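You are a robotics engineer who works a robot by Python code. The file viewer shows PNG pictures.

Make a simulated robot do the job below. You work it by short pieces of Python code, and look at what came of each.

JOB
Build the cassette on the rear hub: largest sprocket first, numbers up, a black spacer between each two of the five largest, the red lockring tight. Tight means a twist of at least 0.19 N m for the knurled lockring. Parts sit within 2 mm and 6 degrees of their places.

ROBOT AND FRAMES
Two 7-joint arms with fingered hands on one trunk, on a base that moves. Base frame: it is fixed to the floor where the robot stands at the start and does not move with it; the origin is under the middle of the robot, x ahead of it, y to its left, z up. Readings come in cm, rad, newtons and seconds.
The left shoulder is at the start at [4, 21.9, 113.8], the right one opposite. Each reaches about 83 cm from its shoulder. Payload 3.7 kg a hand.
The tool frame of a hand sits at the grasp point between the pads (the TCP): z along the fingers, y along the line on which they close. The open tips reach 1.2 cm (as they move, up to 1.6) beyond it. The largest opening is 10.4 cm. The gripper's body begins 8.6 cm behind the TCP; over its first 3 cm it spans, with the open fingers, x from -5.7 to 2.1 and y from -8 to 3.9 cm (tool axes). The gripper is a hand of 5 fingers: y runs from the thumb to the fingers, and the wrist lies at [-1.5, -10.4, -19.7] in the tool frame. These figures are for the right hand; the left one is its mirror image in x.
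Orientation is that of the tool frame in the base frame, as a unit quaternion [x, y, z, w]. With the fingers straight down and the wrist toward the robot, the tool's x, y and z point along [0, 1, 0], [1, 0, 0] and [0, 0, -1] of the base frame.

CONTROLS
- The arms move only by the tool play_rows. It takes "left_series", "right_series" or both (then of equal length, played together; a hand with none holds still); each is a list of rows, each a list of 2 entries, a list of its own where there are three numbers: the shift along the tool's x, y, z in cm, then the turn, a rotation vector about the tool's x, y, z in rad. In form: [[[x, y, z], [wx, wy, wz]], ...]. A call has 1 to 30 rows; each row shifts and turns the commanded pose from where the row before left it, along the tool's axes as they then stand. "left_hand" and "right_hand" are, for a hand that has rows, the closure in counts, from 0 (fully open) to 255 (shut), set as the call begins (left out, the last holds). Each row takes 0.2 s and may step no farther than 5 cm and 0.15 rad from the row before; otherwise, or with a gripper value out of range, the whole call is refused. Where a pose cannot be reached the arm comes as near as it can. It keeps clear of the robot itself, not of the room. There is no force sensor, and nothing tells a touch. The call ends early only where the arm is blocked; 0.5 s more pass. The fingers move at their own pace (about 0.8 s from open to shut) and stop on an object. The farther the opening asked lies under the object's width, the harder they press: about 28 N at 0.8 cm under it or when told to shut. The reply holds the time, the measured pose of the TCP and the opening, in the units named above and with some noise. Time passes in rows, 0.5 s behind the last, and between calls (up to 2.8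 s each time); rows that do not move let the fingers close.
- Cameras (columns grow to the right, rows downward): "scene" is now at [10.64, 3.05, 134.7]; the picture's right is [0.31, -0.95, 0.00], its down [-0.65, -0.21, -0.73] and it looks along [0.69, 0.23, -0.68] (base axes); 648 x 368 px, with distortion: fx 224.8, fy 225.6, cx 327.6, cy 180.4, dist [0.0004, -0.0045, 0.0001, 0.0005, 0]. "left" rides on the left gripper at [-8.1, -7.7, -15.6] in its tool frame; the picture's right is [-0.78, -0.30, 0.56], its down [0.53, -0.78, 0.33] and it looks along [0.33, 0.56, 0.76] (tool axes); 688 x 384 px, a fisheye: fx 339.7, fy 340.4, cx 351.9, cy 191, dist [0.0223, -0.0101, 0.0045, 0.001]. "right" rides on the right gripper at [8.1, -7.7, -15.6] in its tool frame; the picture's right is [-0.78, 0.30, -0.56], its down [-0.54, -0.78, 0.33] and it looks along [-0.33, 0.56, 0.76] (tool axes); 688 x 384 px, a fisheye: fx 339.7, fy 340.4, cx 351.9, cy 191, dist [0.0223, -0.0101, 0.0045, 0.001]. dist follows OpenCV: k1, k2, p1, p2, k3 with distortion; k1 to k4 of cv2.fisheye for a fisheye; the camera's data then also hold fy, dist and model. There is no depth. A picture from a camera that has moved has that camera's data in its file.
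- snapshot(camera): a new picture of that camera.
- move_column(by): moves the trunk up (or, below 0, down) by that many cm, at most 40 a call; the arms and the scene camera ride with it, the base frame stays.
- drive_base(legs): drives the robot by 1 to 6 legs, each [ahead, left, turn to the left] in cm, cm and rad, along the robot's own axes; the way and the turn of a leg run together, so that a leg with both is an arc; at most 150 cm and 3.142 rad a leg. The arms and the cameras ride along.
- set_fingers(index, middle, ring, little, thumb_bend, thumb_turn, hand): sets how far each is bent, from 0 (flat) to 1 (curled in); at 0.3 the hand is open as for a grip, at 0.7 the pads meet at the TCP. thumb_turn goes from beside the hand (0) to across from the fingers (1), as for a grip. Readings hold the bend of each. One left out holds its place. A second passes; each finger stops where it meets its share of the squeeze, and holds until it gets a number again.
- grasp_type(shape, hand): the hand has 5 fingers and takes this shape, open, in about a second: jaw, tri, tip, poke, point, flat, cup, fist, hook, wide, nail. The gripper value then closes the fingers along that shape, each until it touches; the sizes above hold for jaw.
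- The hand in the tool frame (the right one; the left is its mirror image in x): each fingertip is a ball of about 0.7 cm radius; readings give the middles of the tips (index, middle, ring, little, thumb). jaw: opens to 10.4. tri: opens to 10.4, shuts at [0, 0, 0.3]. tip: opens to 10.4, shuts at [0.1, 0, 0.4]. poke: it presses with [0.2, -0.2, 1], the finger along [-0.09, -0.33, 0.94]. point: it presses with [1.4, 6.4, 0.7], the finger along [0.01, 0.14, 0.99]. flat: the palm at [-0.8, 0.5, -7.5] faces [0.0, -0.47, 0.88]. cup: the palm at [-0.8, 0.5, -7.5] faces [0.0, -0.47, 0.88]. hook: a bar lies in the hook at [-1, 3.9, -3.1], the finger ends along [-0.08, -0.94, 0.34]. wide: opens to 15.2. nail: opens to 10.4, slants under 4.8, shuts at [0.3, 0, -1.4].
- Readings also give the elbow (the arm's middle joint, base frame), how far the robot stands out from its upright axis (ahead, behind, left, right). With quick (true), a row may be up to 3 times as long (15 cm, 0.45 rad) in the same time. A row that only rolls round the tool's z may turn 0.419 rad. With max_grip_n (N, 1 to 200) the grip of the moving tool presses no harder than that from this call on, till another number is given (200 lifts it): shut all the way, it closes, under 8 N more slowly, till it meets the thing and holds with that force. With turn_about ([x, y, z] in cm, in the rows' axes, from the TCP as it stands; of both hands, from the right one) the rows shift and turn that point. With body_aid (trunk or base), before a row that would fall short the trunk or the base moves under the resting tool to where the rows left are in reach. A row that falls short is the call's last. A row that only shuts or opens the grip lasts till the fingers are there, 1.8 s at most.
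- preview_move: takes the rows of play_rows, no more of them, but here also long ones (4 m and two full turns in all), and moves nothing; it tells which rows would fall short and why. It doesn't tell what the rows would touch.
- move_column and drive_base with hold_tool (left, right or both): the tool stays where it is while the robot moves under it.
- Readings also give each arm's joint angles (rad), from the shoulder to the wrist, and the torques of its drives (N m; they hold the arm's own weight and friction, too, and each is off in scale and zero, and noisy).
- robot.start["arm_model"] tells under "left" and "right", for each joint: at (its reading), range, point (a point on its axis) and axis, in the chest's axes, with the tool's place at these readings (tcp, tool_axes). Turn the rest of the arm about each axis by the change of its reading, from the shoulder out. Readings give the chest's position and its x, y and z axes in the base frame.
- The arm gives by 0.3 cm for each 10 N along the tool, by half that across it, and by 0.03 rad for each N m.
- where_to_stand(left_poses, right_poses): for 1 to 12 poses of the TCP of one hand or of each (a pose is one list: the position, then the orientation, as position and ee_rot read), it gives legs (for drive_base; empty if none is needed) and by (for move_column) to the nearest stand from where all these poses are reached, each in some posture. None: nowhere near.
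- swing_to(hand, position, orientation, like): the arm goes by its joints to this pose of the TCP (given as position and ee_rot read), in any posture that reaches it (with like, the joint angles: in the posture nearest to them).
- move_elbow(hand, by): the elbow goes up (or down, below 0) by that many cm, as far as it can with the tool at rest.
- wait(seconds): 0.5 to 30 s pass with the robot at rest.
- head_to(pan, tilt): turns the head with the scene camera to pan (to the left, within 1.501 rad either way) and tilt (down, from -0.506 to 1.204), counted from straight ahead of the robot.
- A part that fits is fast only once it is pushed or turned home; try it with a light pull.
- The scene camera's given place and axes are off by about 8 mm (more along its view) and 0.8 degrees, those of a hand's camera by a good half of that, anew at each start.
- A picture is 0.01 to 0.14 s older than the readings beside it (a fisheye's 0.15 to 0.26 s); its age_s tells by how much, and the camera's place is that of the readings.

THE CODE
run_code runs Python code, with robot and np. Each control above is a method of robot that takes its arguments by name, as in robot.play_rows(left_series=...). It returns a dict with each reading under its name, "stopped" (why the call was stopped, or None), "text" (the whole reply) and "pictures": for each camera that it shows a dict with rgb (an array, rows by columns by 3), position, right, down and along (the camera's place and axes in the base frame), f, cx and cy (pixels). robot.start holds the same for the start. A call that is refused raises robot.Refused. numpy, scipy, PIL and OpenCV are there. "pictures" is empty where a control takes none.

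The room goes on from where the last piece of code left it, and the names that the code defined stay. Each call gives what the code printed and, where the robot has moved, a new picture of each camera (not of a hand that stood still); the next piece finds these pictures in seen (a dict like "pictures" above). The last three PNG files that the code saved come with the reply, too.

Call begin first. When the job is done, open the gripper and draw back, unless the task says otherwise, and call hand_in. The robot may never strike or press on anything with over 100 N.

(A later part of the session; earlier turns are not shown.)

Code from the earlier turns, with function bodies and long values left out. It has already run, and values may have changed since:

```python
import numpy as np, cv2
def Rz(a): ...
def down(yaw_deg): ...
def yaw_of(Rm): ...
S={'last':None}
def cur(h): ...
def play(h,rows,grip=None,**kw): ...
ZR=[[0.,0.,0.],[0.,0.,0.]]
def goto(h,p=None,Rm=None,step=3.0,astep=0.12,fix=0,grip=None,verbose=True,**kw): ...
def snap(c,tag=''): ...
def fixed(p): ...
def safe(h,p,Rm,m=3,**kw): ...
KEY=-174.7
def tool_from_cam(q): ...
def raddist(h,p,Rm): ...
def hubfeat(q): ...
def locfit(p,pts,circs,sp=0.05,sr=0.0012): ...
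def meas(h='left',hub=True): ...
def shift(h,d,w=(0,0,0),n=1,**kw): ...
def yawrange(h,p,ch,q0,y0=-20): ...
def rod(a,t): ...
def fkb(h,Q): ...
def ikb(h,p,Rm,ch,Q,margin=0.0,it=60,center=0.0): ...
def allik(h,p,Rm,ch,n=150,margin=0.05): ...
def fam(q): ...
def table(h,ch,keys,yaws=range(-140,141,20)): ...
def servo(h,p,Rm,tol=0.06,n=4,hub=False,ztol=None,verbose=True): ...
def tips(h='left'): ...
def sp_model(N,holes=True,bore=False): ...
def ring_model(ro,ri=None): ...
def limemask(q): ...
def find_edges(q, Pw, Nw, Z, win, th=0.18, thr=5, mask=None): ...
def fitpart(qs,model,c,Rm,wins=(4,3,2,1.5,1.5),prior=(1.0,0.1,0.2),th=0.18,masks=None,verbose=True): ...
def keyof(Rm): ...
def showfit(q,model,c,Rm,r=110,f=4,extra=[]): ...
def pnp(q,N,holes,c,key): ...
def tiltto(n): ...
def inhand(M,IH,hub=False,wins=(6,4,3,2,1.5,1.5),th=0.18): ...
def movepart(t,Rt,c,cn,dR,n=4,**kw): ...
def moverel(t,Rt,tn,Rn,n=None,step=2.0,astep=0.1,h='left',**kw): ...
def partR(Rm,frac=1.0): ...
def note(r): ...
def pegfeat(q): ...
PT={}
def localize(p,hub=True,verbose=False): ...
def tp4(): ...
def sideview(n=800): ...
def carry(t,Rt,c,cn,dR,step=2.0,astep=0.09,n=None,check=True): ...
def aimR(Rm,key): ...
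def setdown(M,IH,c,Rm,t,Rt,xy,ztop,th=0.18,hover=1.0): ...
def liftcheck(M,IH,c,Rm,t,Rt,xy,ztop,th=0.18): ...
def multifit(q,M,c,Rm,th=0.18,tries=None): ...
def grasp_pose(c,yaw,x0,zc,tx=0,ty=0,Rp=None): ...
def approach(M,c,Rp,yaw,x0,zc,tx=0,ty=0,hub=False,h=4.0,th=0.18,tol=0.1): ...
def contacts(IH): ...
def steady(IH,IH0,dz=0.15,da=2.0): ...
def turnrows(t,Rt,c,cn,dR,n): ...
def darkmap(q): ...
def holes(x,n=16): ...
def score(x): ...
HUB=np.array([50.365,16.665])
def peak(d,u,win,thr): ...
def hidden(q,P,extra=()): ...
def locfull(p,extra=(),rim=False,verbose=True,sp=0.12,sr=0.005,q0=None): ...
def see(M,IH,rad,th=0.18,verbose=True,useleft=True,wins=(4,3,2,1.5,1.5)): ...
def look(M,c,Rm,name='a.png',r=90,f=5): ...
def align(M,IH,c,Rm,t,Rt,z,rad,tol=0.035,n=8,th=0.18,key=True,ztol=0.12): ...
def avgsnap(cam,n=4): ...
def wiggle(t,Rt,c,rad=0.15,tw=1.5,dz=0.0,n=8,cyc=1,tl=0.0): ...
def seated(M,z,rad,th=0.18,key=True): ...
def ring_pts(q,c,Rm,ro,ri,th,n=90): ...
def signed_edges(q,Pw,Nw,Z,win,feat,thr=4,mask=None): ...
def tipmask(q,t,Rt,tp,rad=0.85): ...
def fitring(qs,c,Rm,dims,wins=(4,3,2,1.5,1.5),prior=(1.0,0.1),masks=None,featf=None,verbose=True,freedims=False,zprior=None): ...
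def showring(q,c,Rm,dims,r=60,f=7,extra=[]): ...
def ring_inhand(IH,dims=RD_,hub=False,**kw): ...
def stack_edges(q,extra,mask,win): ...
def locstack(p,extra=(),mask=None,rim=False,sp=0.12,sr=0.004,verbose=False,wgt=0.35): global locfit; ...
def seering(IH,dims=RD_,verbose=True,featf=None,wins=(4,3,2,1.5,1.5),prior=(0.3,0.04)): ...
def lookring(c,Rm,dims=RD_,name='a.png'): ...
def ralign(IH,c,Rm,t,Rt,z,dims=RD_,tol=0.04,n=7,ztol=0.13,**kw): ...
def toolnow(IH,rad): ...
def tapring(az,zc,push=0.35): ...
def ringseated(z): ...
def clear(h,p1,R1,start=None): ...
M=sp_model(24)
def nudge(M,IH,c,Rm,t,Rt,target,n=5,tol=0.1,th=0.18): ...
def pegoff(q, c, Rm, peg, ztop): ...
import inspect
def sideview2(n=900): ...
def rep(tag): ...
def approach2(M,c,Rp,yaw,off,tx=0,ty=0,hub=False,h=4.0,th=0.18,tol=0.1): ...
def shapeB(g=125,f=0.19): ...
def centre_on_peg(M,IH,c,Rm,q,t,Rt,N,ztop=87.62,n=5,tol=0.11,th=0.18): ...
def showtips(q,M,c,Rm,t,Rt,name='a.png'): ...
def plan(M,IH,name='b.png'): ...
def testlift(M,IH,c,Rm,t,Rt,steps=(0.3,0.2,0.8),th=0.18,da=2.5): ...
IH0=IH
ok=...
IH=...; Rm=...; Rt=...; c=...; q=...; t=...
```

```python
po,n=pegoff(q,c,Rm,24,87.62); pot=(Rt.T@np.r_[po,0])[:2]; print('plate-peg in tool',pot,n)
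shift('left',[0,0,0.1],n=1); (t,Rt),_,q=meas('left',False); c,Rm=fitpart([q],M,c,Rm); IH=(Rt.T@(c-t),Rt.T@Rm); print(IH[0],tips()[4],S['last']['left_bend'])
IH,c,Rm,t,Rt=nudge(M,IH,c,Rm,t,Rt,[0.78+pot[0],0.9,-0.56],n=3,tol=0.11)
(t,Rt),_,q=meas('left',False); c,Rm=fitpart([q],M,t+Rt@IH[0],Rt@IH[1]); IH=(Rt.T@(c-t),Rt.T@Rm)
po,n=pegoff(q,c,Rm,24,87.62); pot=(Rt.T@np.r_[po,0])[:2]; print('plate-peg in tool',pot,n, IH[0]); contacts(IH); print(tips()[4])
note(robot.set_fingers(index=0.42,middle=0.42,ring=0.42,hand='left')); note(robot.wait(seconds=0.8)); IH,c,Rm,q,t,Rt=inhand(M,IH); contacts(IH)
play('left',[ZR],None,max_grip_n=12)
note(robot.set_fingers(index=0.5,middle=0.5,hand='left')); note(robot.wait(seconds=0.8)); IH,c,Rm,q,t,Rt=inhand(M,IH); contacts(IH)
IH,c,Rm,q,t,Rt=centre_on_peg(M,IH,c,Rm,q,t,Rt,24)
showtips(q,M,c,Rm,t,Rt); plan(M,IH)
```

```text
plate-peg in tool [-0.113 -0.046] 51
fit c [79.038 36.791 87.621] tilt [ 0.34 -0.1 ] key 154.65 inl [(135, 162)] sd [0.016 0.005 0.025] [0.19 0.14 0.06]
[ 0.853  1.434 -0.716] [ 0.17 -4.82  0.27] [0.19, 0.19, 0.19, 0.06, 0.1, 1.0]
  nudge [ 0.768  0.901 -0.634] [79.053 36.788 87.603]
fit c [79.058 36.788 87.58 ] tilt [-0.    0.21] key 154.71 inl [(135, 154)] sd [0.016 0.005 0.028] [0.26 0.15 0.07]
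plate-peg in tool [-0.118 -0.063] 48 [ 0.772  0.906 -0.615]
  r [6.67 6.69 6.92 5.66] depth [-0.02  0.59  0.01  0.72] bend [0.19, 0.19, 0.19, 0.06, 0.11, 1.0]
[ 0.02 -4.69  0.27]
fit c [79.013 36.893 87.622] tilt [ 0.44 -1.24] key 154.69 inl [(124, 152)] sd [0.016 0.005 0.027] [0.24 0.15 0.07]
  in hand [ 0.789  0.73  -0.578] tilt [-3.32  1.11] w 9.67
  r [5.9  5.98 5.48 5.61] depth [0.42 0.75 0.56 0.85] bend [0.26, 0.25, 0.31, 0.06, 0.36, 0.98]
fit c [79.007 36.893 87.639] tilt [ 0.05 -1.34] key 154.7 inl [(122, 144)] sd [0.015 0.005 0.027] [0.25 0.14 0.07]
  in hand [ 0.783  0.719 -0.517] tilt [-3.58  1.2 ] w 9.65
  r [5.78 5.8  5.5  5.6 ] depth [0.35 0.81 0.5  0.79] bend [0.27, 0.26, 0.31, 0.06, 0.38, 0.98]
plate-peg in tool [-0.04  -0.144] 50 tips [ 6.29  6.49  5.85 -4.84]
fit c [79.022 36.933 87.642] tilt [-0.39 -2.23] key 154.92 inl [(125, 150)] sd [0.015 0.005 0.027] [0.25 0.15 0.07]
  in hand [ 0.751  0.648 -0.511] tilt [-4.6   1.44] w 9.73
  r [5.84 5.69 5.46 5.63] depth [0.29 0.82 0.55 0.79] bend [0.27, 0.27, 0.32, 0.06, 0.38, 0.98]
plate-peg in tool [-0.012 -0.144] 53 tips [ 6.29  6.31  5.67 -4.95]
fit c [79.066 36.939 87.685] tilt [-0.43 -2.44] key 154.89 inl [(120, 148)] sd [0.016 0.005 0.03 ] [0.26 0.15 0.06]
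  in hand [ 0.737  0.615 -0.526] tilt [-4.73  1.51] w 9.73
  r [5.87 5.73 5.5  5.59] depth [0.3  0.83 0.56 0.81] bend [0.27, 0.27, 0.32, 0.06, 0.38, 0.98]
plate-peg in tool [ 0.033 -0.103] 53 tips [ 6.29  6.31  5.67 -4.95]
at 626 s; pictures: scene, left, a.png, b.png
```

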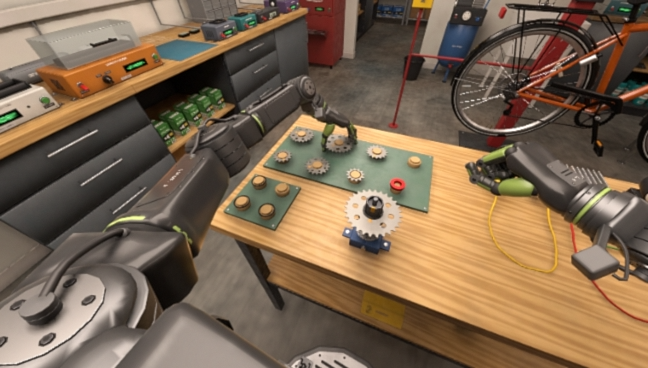

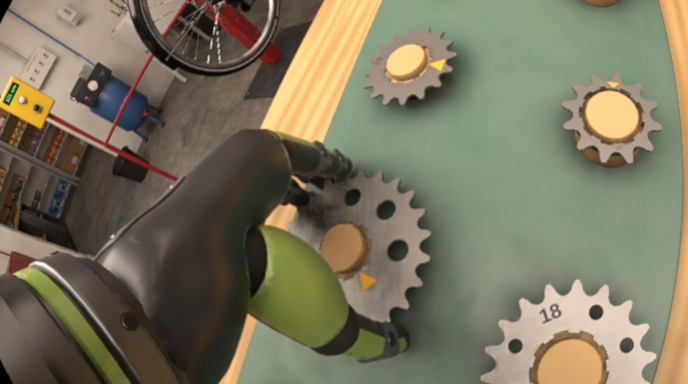

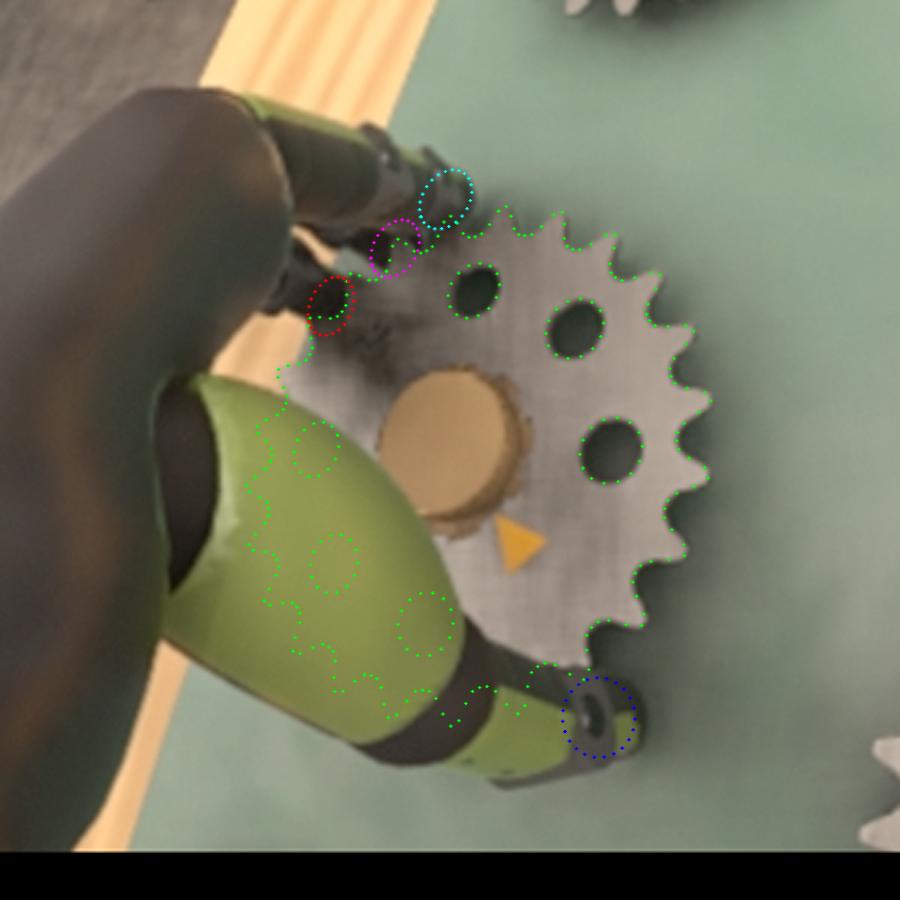

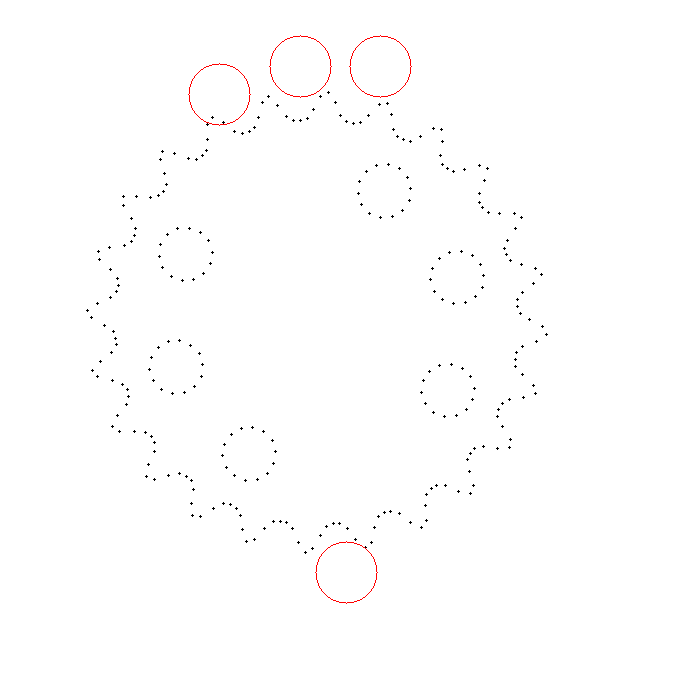

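```python
shift('left',[0,0,-0.12],n=1); IH,c,Rm,q,t,Rt=inhand(M,IH); contacts(IH)
for i in range(3):
    note(robot.set_fingers(index=0.52+0.01*i,middle=0.52+0.01*i,hand='left')); note(robot.wait(seconds=0.8)); IH,c,Rm,q,t,Rt=inhand(M,IH); contacts(IH); print(tips()[[0,1,2,4]].round(2).tolist())
    if tips()[1,1]<5.95 and tips()[0,1]<6.1: break
IH,c,Rm,q,t,Rt=centre_on_peg(M,IH,c,Rm,q,t,Rt,24)
showtips(q,M,c,Rm,t,Rt); plan(M,IH)
```

```text
fit c [79.059 36.948 87.703] tilt [-0.49 -2.45] key 154.92 inl [(119, 150)] sd [0.017 0.005 0.031] [0.25 0.15 0.06]
  in hand [ 0.737  0.604 -0.538] tilt [-4.72  1.56] w 9.73
  r [5.88 5.76 5.51 5.58] depth [0.3  0.85 0.57 0.83] bend [0.27, 0.27, 0.32, 0.06, 0.39, 0.98]
fit c [79.113 36.928 87.581] tilt [ 0.46 -0.41] key 154.76 inl [(134, 152)] sd [0.015 0.004 0.027] [0.24 0.14 0.06]
  in hand [ 0.747  0.613 -0.61 ] tilt [-2.73  0.68] w 9.74
  r [5.87 5.86 5.49 5.6 ] depth [0.51 0.76 0.64 0.84] bend [0.27, 0.27, 0.32, 0.06, 0.38, 0.98]
[[-0.67, 6.29, 0.13], [1.09, 6.46, 0.29], [2.91, 5.67, 0.08], [0.07, -4.95, 0.29]]
fit c [79.154 36.884 87.58 ] tilt [ 0.34 -0.42] key 154.92 inl [(128, 151)] sd [0.014 0.005 0.025] [0.23 0.14 0.07]
  in hand [ 0.748  0.63  -0.579] tilt [-2.8   0.69] w 9.75
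  r [5.85 5.63 5.48 5.62] depth [0.48 0.72 0.61 0.81] bend [0.27, 0.28, 0.32, 0.06, 0.39, 0.98]
[[-0.67, 6.29, 0.13], [1.13, 6.24, 0.28], [2.91, 5.67, 0.08], [0.07, -4.95, 0.29]]
fit c [79.107 36.918 87.616] tilt [ 0.15 -0.41] key 155.02 inl [(129, 153)] sd [0.015 0.005 0.025] [0.24 0.14 0.07]
  in hand [ 0.738  0.583 -0.572] tilt [-2.79  0.68] w 9.75
  r [5.89 5.45 5.53 5.57] depth [0.47 0.84 0.61 0.8 ] bend [0.27, 0.3, 0.32, 0.06, 0.4, 0.98]
[[-0.67, 6.29, 0.13], [1.11, 6.01, 0.41], [2.91, 5.67, 0.08], [0.07, -4.95, 0.29]]
plate-peg in tool [ 0.03  -0.076] 52 tips [ 6.29  6.01  5.67 -4.95]
at 632 s; pictures: scene, a.png, b.png
```

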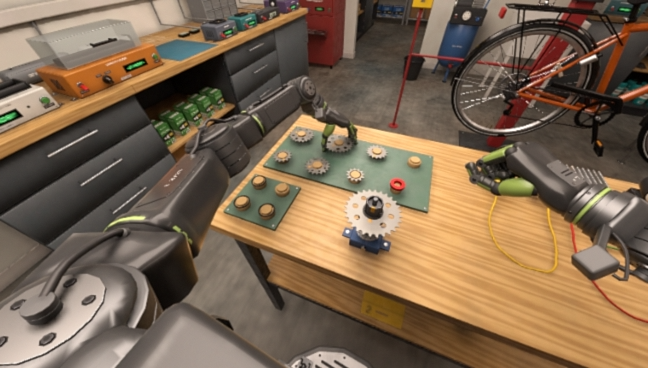

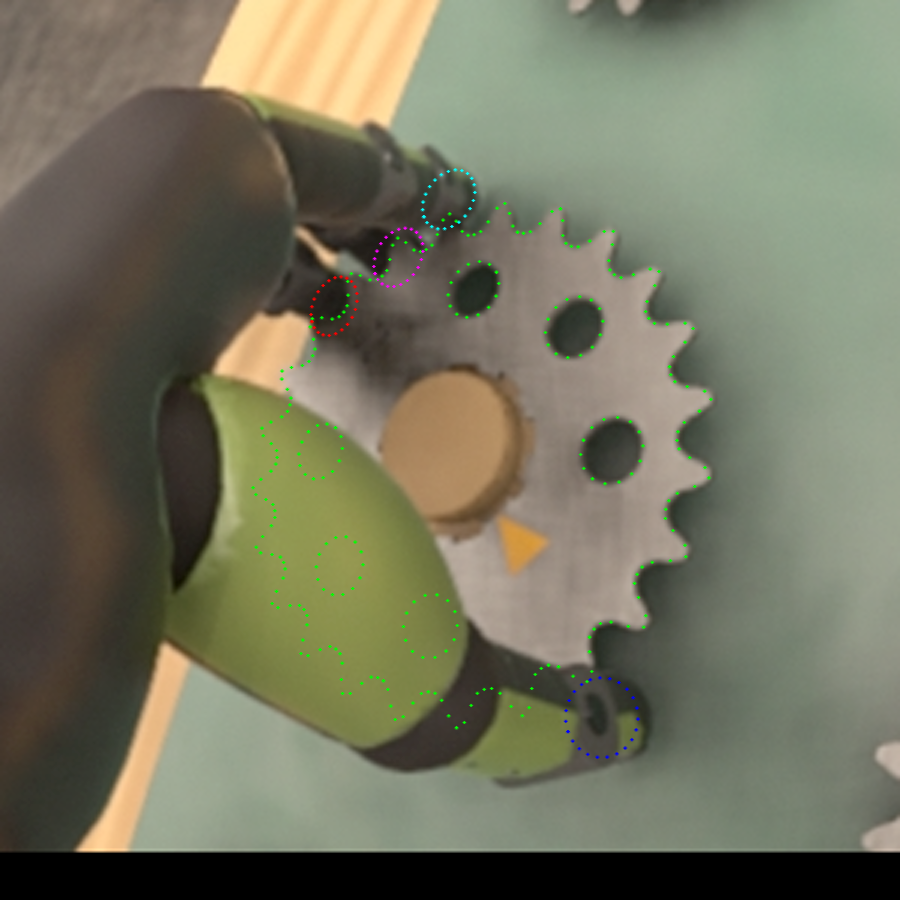

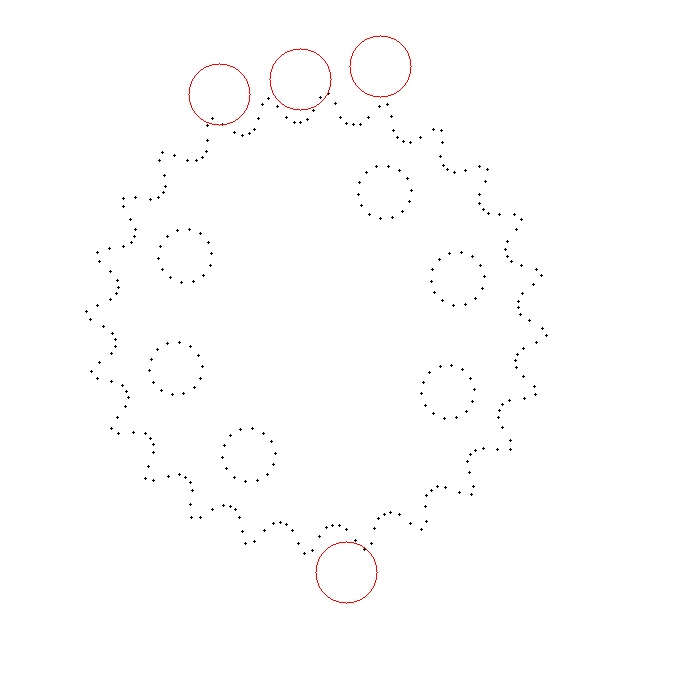

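```python
play('left',[ZR],None,max_grip_n=15)
for i in range(3):
    note(robot.set_fingers(index=0.56+0.01*i,middle=0.56+0.01*i,hand='left')); note(robot.wait(seconds=0.8)); IH,c,Rm,q,t,Rt=inhand(M,IH); contacts(IH); print(tips()[[0,1,2,4]].round(2).tolist())
    if tips()[1,1]<5.95 and tips()[0,1]<6.1: break
IH,c,Rm,q,t,Rt=centre_on_peg(M,IH,c,Rm,q,t,Rt,24)
showtips(q,M,c,Rm,t,Rt); plan(M,IH)
```

```text
fit c [79.093 36.914 87.624] tilt [ 0.04 -0.15] key 155.09 inl [(124, 147)] sd [0.018 0.005 0.032] [0.26 0.16 0.07]
  in hand [ 0.735  0.511 -0.587] tilt [-2.66  0.46] w 9.78
  r [5.87 5.33 5.47 5.61] depth [0.46 0.78 0.65 0.82] bend [0.27, 0.31, 0.32, 0.09, 0.42, 0.98]
[[-0.63, 6.21, 0.07], [1.13, 5.82, 0.31], [2.84, 5.57, 0.1], [-0.07, -5.04, 0.32]]
fit c [79.06  36.931 87.635] tilt [-0.04 -0.26] key 155.21 inl [(127, 147)] sd [0.017 0.005 0.03 ] [0.26 0.15 0.07]
  in hand [ 0.729  0.485 -0.607] tilt [-2.81  0.46] w 9.79
  r [5.9  5.35 5.5  5.58] depth [0.47 0.8  0.68 0.84] bend [0.27, 0.31, 0.32, 0.09, 0.42, 0.98]
[[-0.63, 6.21, 0.07], [1.13, 5.82, 0.31], [2.84, 5.57, 0.1], [-0.07, -5.04, 0.32]]
fit c [79.048 36.976 87.582] tilt [-0.06  0.15] key 155.04 inl [(122, 150)] sd [0.021 0.006 0.038] [0.26 0.18 0.07]
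  in hand [ 0.735  0.546 -0.581] tilt [-2.54  0.06] w 9.78
  r [5.96 5.26 5.44 5.65] depth [0.52 0.85 0.68 0.78] bend [0.27, 0.31, 0.32, 0.09, 0.42, 0.98]
[[-0.64, 6.34, 0.1], [1.05, 5.8, 0.35], [2.84, 5.57, 0.1], [-0.07, -5.04, 0.32]]
plate-peg in tool [ 0.013 -0.188] 50 tips [ 6.34  5.8   5.57 -5.04]
fit c [79.113 36.913 87.567] tilt [-0.21  0.11] key 155.15 inl [(132, 153)] sd [0.019 0.006 0.036] [0.28 0.17 0.07]
  in hand [ 0.74   0.525 -0.587] tilt [-2.65 -0.  ] w 9.8
  r [5.98 5.31 5.45 5.63] depth [0.53 0.87 0.69 0.78] bend [0.27, 0.31, 0.32, 0.09, 0.42, 0.98]
plate-peg in tool [ 0.017 -0.121] 49 tips [ 6.34  5.83  5.57 -5.04]
fit c [79.139 36.904 87.62 ] tilt [-0.06 -0.04] key 155.17 inl [(127, 150)] sd [0.017 0.005 0.032] [0.26 0.15 0.07]
  in hand [ 0.729  0.508 -0.611] tilt [-2.69  0.04] w 9.8
  r [6.   5.33 5.47 5.61] depth [0.55 0.89 0.72 0.81] bend [0.27, 0.31, 0.32, 0.09, 0.42, 0.98]
plate-peg in tool [ 0.037 -0.059] 52 tips [ 6.34  5.83  5.57 -5.04]
at 639 s; pictures: scene, a.png, b.png
```

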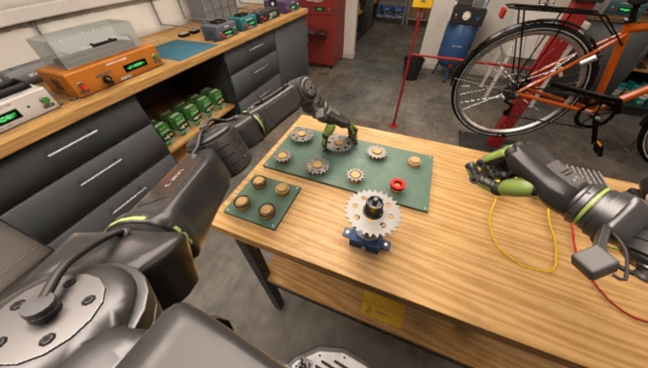

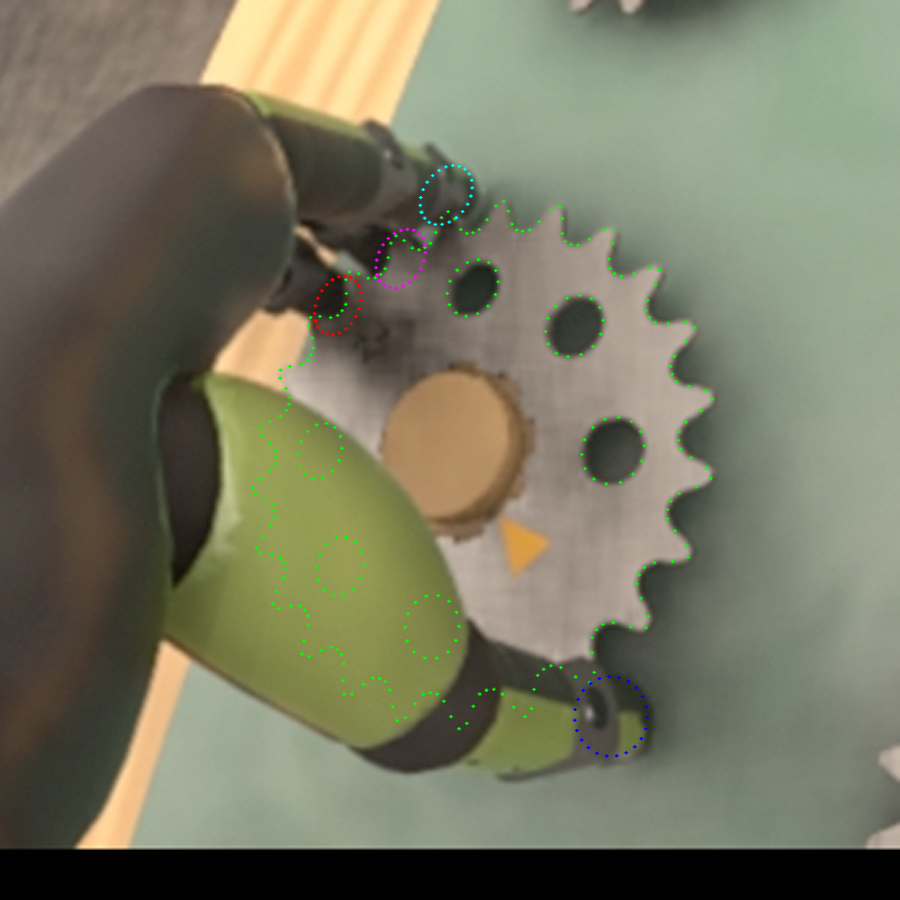

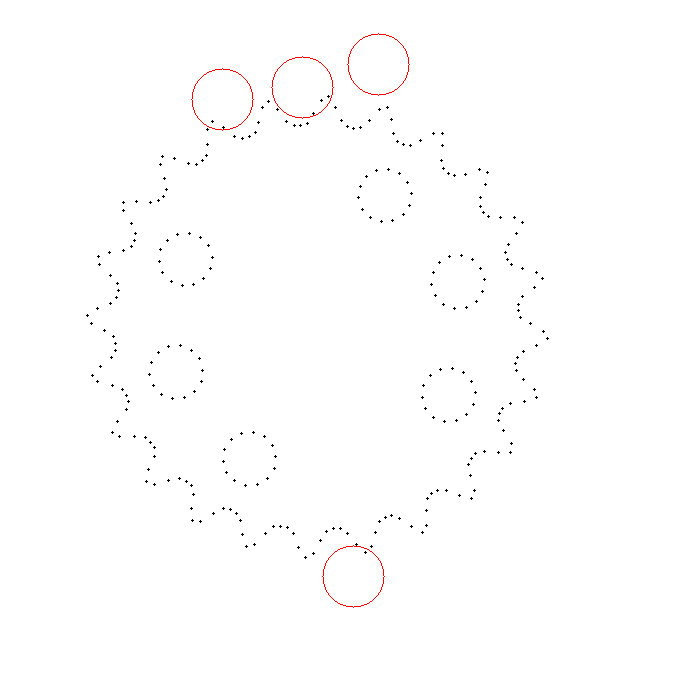

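```python
ok,IH,c,Rm,q,t,Rt=testlift(M,IH,c,Rm,t,Rt,steps=(0.3,0.22))
if ok:
    IH0=IH
    for i in range(2):
        note(robot.wait(seconds=1.5)); IH,c,Rm,q,t,Rt=inhand(M,IH); contacts(IH); ok=steady(IH,IH0)
showtips(q,M,c,Rm,t,Rt)
```

```text
fit c [79.233 36.689 87.662] tilt [-0.19 -1.11] key 155.28 inl [(121, 146)] sd [0.016 0.005 0.031] [0.27 0.15 0.07]
  in hand [ 0.719  0.503 -0.618] tilt [-3.8   0.43] w 9.79
  r [6.01 5.34 5.48 5.6 ] depth [0.49 0.87 0.73 0.83] bend [0.27, 0.31, 0.32, 0.09, 0.42, 0.98]
  drift 0.014 1.17 OK
fit c [79.246 36.685 87.796] tilt [-0.46 -1.22] key 155.21 inl [(121, 149)] sd [0.017 0.005 0.032] [0.27 0.16 0.07]
  in hand [ 0.743  0.509 -0.593] tilt [-4.05  0.28] w 9.79
  r [6.01 5.33 5.46 5.61] depth [0.48 0.86 0.73 0.79] bend [0.27, 0.31, 0.32, 0.09, 0.42, 0.98]
  drift 0.022 1.38 OK
fit c [79.255 36.684 87.768] tilt [-0.45 -0.94] key 155.17 inl [(120, 148)] sd [0.017 0.005 0.031] [0.27 0.16 0.07]
  in hand [ 0.75   0.514 -0.57 ] tilt [-3.85  0.09] w 9.78
  r [5.79 5.32 5.45 5.62] depth [0.5  0.85 0.71 0.75] bend [0.27, 0.31, 0.32, 0.09, 0.42, 0.98]
  drift 0.024 0.28 OK
fit c [79.266 36.679 87.741] tilt [-0.46 -0.81] key 155.08 inl [(118, 148)] sd [0.017 0.005 0.031] [0.27 0.16 0.07]
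  in hand [ 0.756  0.524 -0.546] tilt [-3.76 -0.01] w 9.78
  r [5.78 5.31 5.44 5.63] depth [0.49 0.84 0.69 0.72] bend [0.27, 0.31, 0.32, 0.09, 0.42, 0.98]
  drift 0.051 0.42 OK
at 645 s; pictures: scene, a.png
```

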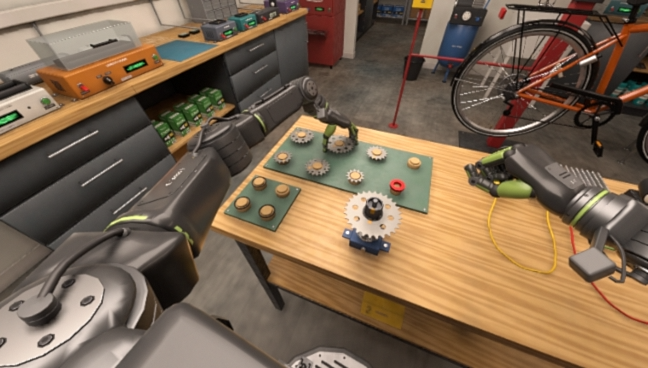

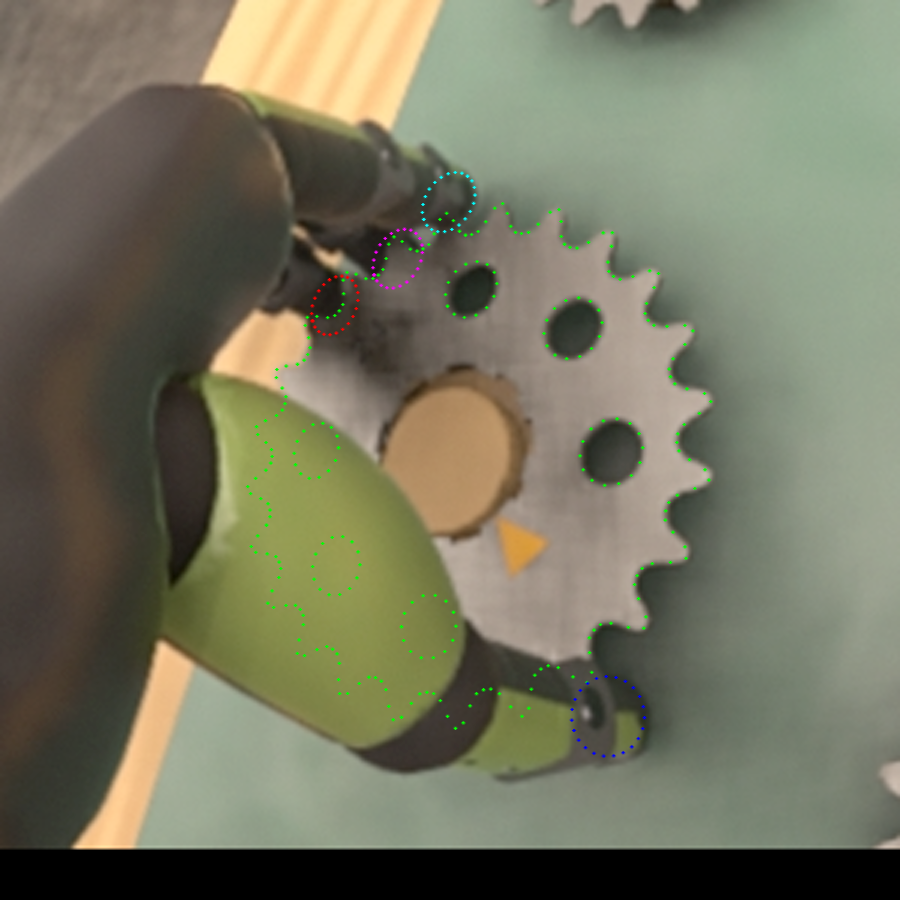

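```python
IH0=IH
carry(t,Rt,c,np.r_[PT[28][:2],88.35],np.eye(3),n=3); IH,c,Rm,q,t,Rt=inhand(M,IH); contacts(IH)
for i in range(4):
    note(robot.wait(seconds=1.5)); IH,c,Rm,q,t,Rt=inhand(M,IH); contacts(IH); ok=steady(IH,IH0)
    if not ok: break
```

```text
fit c [79.171 36.9   88.311] tilt [-0.52 -0.72] key 155.03 inl [(125, 149)] sd [0.017 0.005 0.032] [0.27 0.16 0.07]
  in hand [ 0.748  0.546 -0.524] tilt [-3.74 -0.1 ] w 9.78
  r [5.94 5.29 5.42 5.65] depth [0.51 0.82 0.68 0.69] bend [0.27, 0.31, 0.32, 0.09, 0.42, 0.98]
fit c [79.134 36.906 88.362] tilt [-0.55 -0.84] key 155.1 inl [(127, 149)] sd [0.018 0.005 0.033] [0.28 0.17 0.07]
  in hand [ 0.748  0.546 -0.523] tilt [-3.87 -0.01] w 9.78
  r [5.94 5.29 5.42 5.65] depth [0.49 0.81 0.67 0.69] bend [0.27, 0.31, 0.32, 0.09, 0.42, 0.98]
  drift 0.033 0.11 OK
fit c [79.156 36.895 88.317] tilt [-0.68 -0.7 ] key 155.08 inl [(122, 146)] sd [0.021 0.005 0.038] [0.28 0.19 0.07]
  in hand [ 0.761  0.567 -0.483] tilt [-3.85 -0.2 ] w 9.78
  r [5.93 5.27 5.4  5.68] depth [0.47 0.79 0.65 0.64] bend [0.27, 0.31, 0.32, 0.09, 0.42, 0.98]
  drift 0.077 0.22 OK
fit c [79.123 36.905 88.385] tilt [-0.47 -0.97] key 155.1 inl [(127, 148)] sd [0.018 0.005 0.032] [0.26 0.16 0.07]
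  in hand [ 0.741  0.536 -0.547] tilt [-3.91  0.13] w 9.78
  r [5.95 5.3  5.44 5.64] depth [0.5  0.82 0.69 0.73] bend [0.27, 0.31, 0.32, 0.09, 0.42, 0.98]
  drift 0.019 0.21 OK
fit c [79.138 36.898 88.359] tilt [-0.59 -0.87] key 155.09 inl [(124, 149)] sd [0.019 0.005 0.035] [0.28 0.17 0.07]
  in hand [ 0.75   0.55  -0.519] tilt [-3.91 -0.02] w 9.78
  r [5.94 5.29 5.42 5.66] depth [0.49 0.81 0.67 0.69] bend [0.27, 0.31, 0.32, 0.09, 0.42, 0.98]
  drift 0.038 0.16 OK
at 652 s; pictures: scene, left
```

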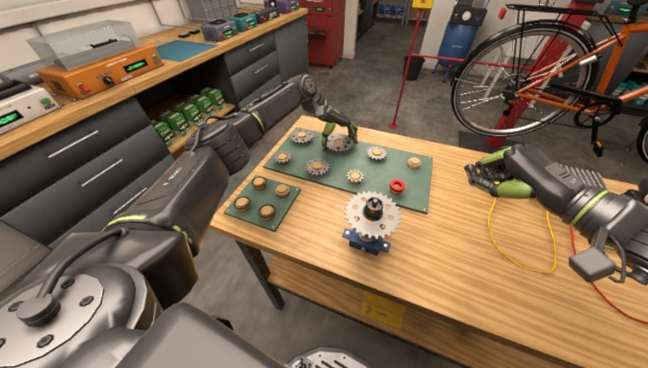

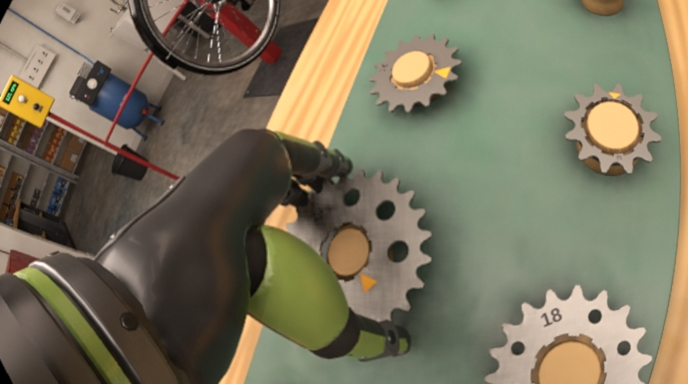

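```python
IH0=IH
carry(t,Rt,c,[76,34,93],np.eye(3),step=1.5); IH,c,Rm,q,t,Rt=inhand(M,IH); ok=steady(IH,IH0,dz=0.25)
if ok:
    carry(t,Rt,c,[64,25,104],aimR(Rm,KEY),step=2.0); IH,c,Rm,q,t,Rt=inhand(M,IH); ok=steady(IH,IH0,dz=0.25)
if ok:
    carry(t,Rt,c,np.r_[HUB,103],aimR(Rm,KEY),step=2.0)
    IH,c,Rm,t,Rt=see(M,IH,5.2); look(M,c,Rm)
print(S['last']['left_joint angles'], yaw_of(Rt))
```

```text
fit c [76.068 33.963 92.92 ] tilt [-1.23 -0.99] key 155.1 inl [(95, 152)] sd [0.022 0.005 0.04 ] [0.25 0.22 0.07]
  in hand [ 0.804  0.636 -0.37 ] tilt [-4.37 -0.52] w 9.78
  drift 0.181 0.68 OK
fit c [ 63.874  25.199 103.712] tilt [-1.27  0.02] key -174.71 inl [(85, 161)] sd [0.017 0.007 0.029] [0.22 0.2  0.07]
  in hand [ 0.813  0.644 -0.321] tilt [-4.71 -1.27] w 9.78
  drift 0.228 1.48 OK
off [-0.097 -0.307] z 103.39 tilt [ 1.4 -1. ] dkey -0.1 | L-R [ 0.08 -0.04 -0.14] | in hand [ 0.78  0.6  -0.4 ] [-4.5 -1.3]
[1.581, 0.707, -1.225, 2.34, 1.22, -1.635, 1.377] -12.490890015463952
at 658 s; pictures: scene, left, a.png
```

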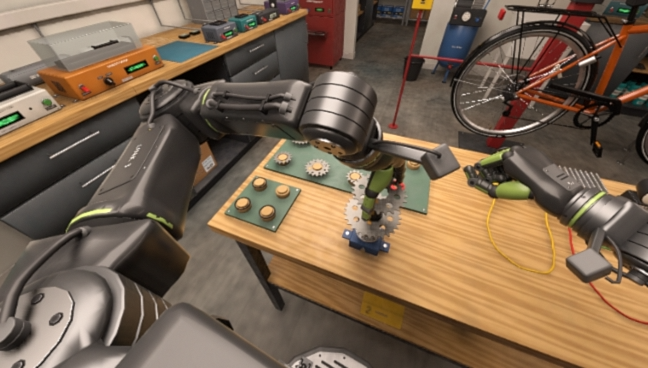

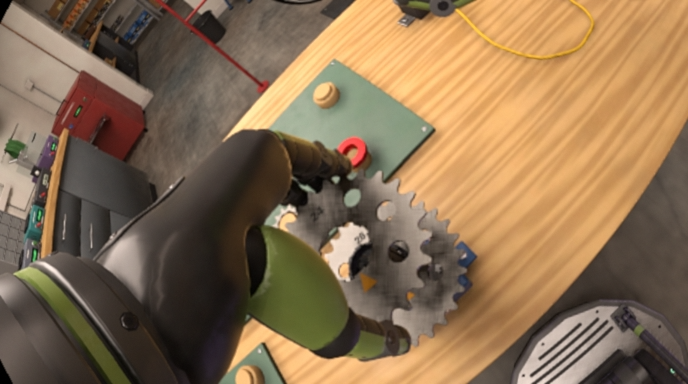

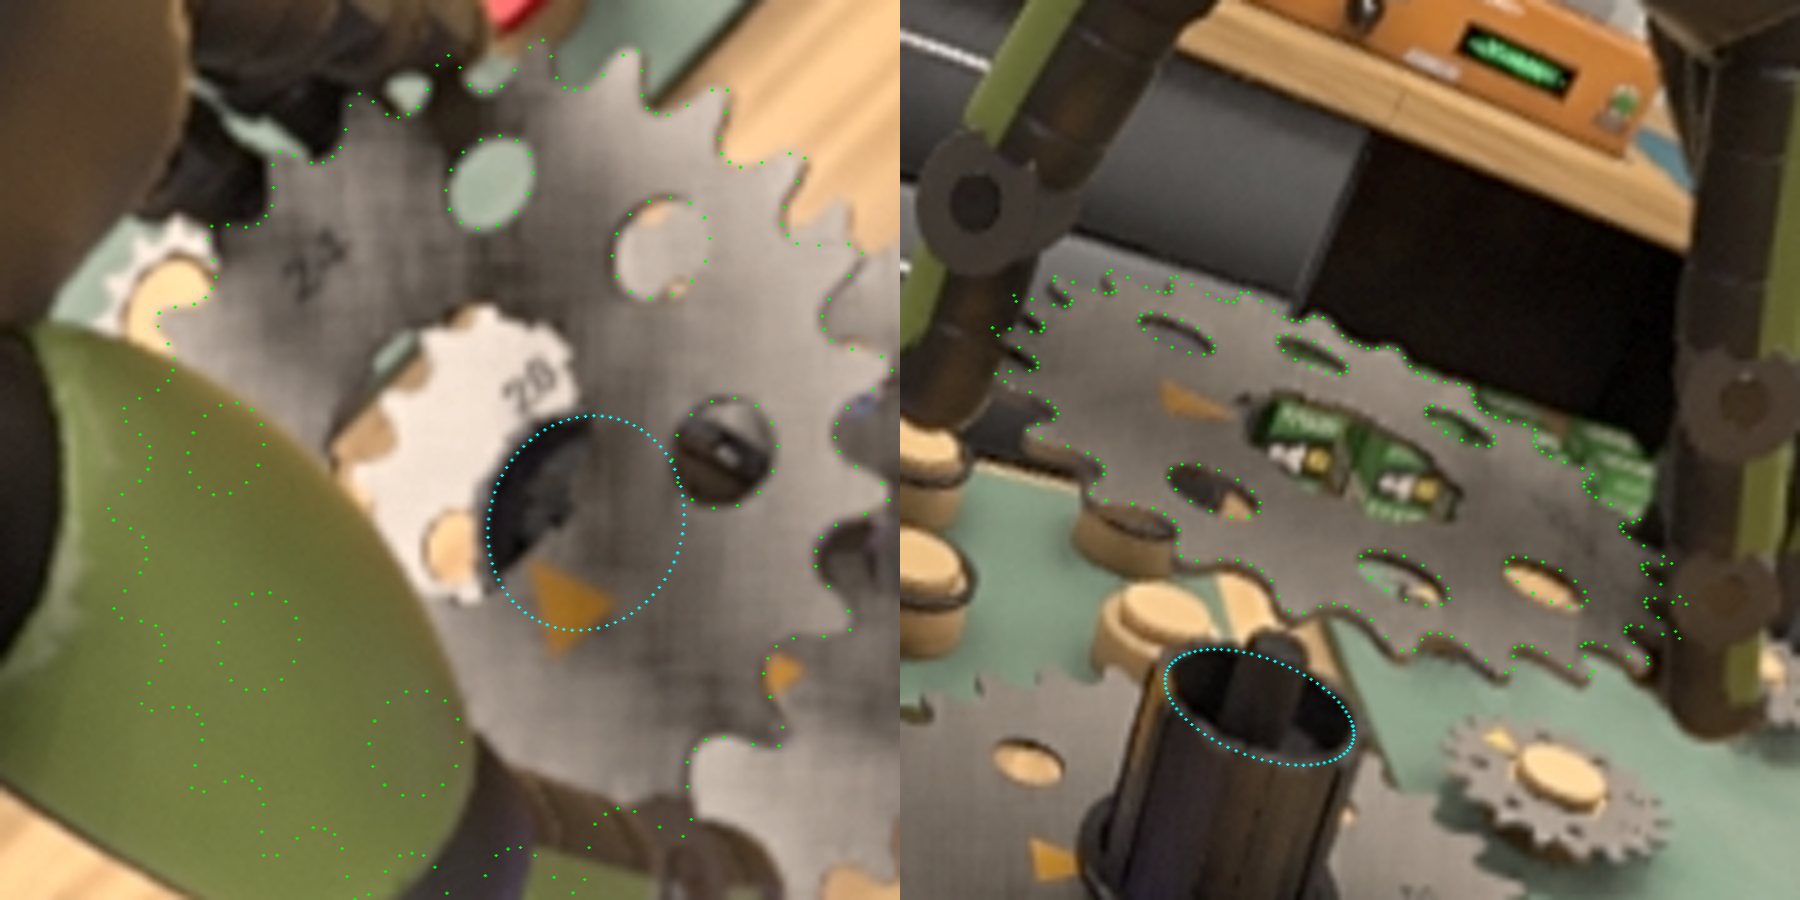

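```python
def see(M,IH,rad,th=0.18,verbose=True,useleft=True,wins=(4,3,2,1.5,1.5)):
    pl=snap('left'); pr=snap('right')
    t,Rt=tool_from_cam(fixed(pl)); c=t+Rt@IH[0]; Rm=Rt@IH[1]; ex=[(c,rad)]
    tp=tips()
    ml=limemask(fixed(pl))|tipmask(fixed(pl),t,Rt,tp); mo=limemask(fixed(pr))|tipmask(fixed(pr),t,Rt,tp)
    qo=locstack(pr,ex,mask=mo); ql=locstack(pl,ex,mask=ml,sp=0.08,sr=0.002)
    t,Rt=tool_from_cam(ql); c=t+Rt@IH[0]; Rm=Rt@IH[1]
    c1,R1=fitpart([ql],M,c,Rm,th=th,verbose=False,wins=(6,)+wins)
    c2,R2=fitpart([qo],M,c1,R1,th=th,verbose=False,wins=wins)
    c,Rm=fitpart([ql,qo],M,(c1+c2)/2,R2,th=th,verbose=False,wins=(2,1.5))
    IH=(Rt.T@(c1-t),Rt.T@R1)
    if verbose: print('off',(c[:2]-HUB).round(3),'z %.2f'%c[2],'tilt',np.degrees(Rm[:2,2]).round(1),'dkey %.1f'%((keyof(Rm)-KEY+180)%360-180),'| L-R',(c1-c2).round(2),'| in hand',IH[0].round(2),np.degrees(IH[1][:2,2]).round(1))
    S['ql'],S['qo']=ql,qo
    return IH,c,Rm,t+(c-c1),Rt
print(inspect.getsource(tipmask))
IH,c,Rm,t,Rt=see(M,IH,5.2)
IH,c,Rm,t,Rt=align(M,IH,c,Rm,t,Rt,101.0,5.2,tol=0.15,n=3,ztol=0.3)
IH,c,Rm,t,Rt=align(M,IH,c,Rm,t,Rt,99.98,5.2,tol=0.04,n=7)
look(M,c,Rm); contacts(IH)
```

```text
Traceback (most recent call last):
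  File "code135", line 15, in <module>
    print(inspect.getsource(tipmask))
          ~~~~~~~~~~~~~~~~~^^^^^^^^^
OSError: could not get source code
at 658 s; pictures: none, as the robot has not moved
```

```python
s_=open('lib12.py').read(); i=s_.find('def tipmask'); print(s_[i:i+600])
IH,c,Rm,t,Rt=see(M,IH,5.2)
IH,c,Rm,t,Rt=align(M,IH,c,Rm,t,Rt,101.0,5.2,tol=0.15,n=3,ztol=0.3)
IH,c,Rm,t,Rt=align(M,IH,c,Rm,t,Rt,99.98,5.2,tol=0.04,n=7)
look(M,c,Rm); contacts(IH)
```

```text
    masks=masks or [
off [-0.093 -0.336] z 103.39 tilt [ 1.5 -1.1] dkey -0.1 | L-R [ 0.08 -0.07 -0.15] | in hand [ 0.78  0.6  -0.4 ] [-4.8 -1.2]
off [0.176 0.081] z 100.91 tilt [-1.3  4. ] dkey -1.4 | L-R [-0.07 -0.25 -0.06] | in hand [ 0.83  0.66 -0.31] [-5.4 -1.5]
off [-0.127 -0.165] z 101.18 tilt [ 1.2 -3.6] dkey 1.1 | L-R [ 0.01 -0.03 -0.03] | in hand [ 0.75  0.57 -0.51] [-5.5 -0.3]
off [0.266 0.697] z 100.73 tilt [ 0.1 -1.3] dkey 0.4 | L-R [-0.36 -0.98  0.19] | in hand [ 0.82  0.66 -0.3 ] [-5.2 -1.5]
off [-0.152 -0.397] z 100.48 tilt [0.2 0.5] dkey 0.1 | L-R [ 0.09 -0.   -0.25] | in hand [ 0.78  0.6  -0.43] [-6.  -0.8]
off [-0.08 -0.27] z 99.76 tilt [0.3 1.1] dkey 0.1 | L-R [ 0.1   0.04 -0.26] | in hand [ 0.78  0.6  -0.42] [-5.3 -1. ]
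off [-0.008 -0.038] z 100.00 tilt [-0.4  0.2] dkey 0.2 | L-R [ 0.07 -0.02 -0.24] | in hand [ 0.79  0.62 -0.39] [-5.9 -1. ]
aligned
  r [5.81 5.2  5.33 5.74] depth [0.3  0.78 0.7  0.43] bend [0.27, 0.31, 0.32, 0.09, 0.42, 0.98]
at 663 s; pictures: scene, left, a.png
```

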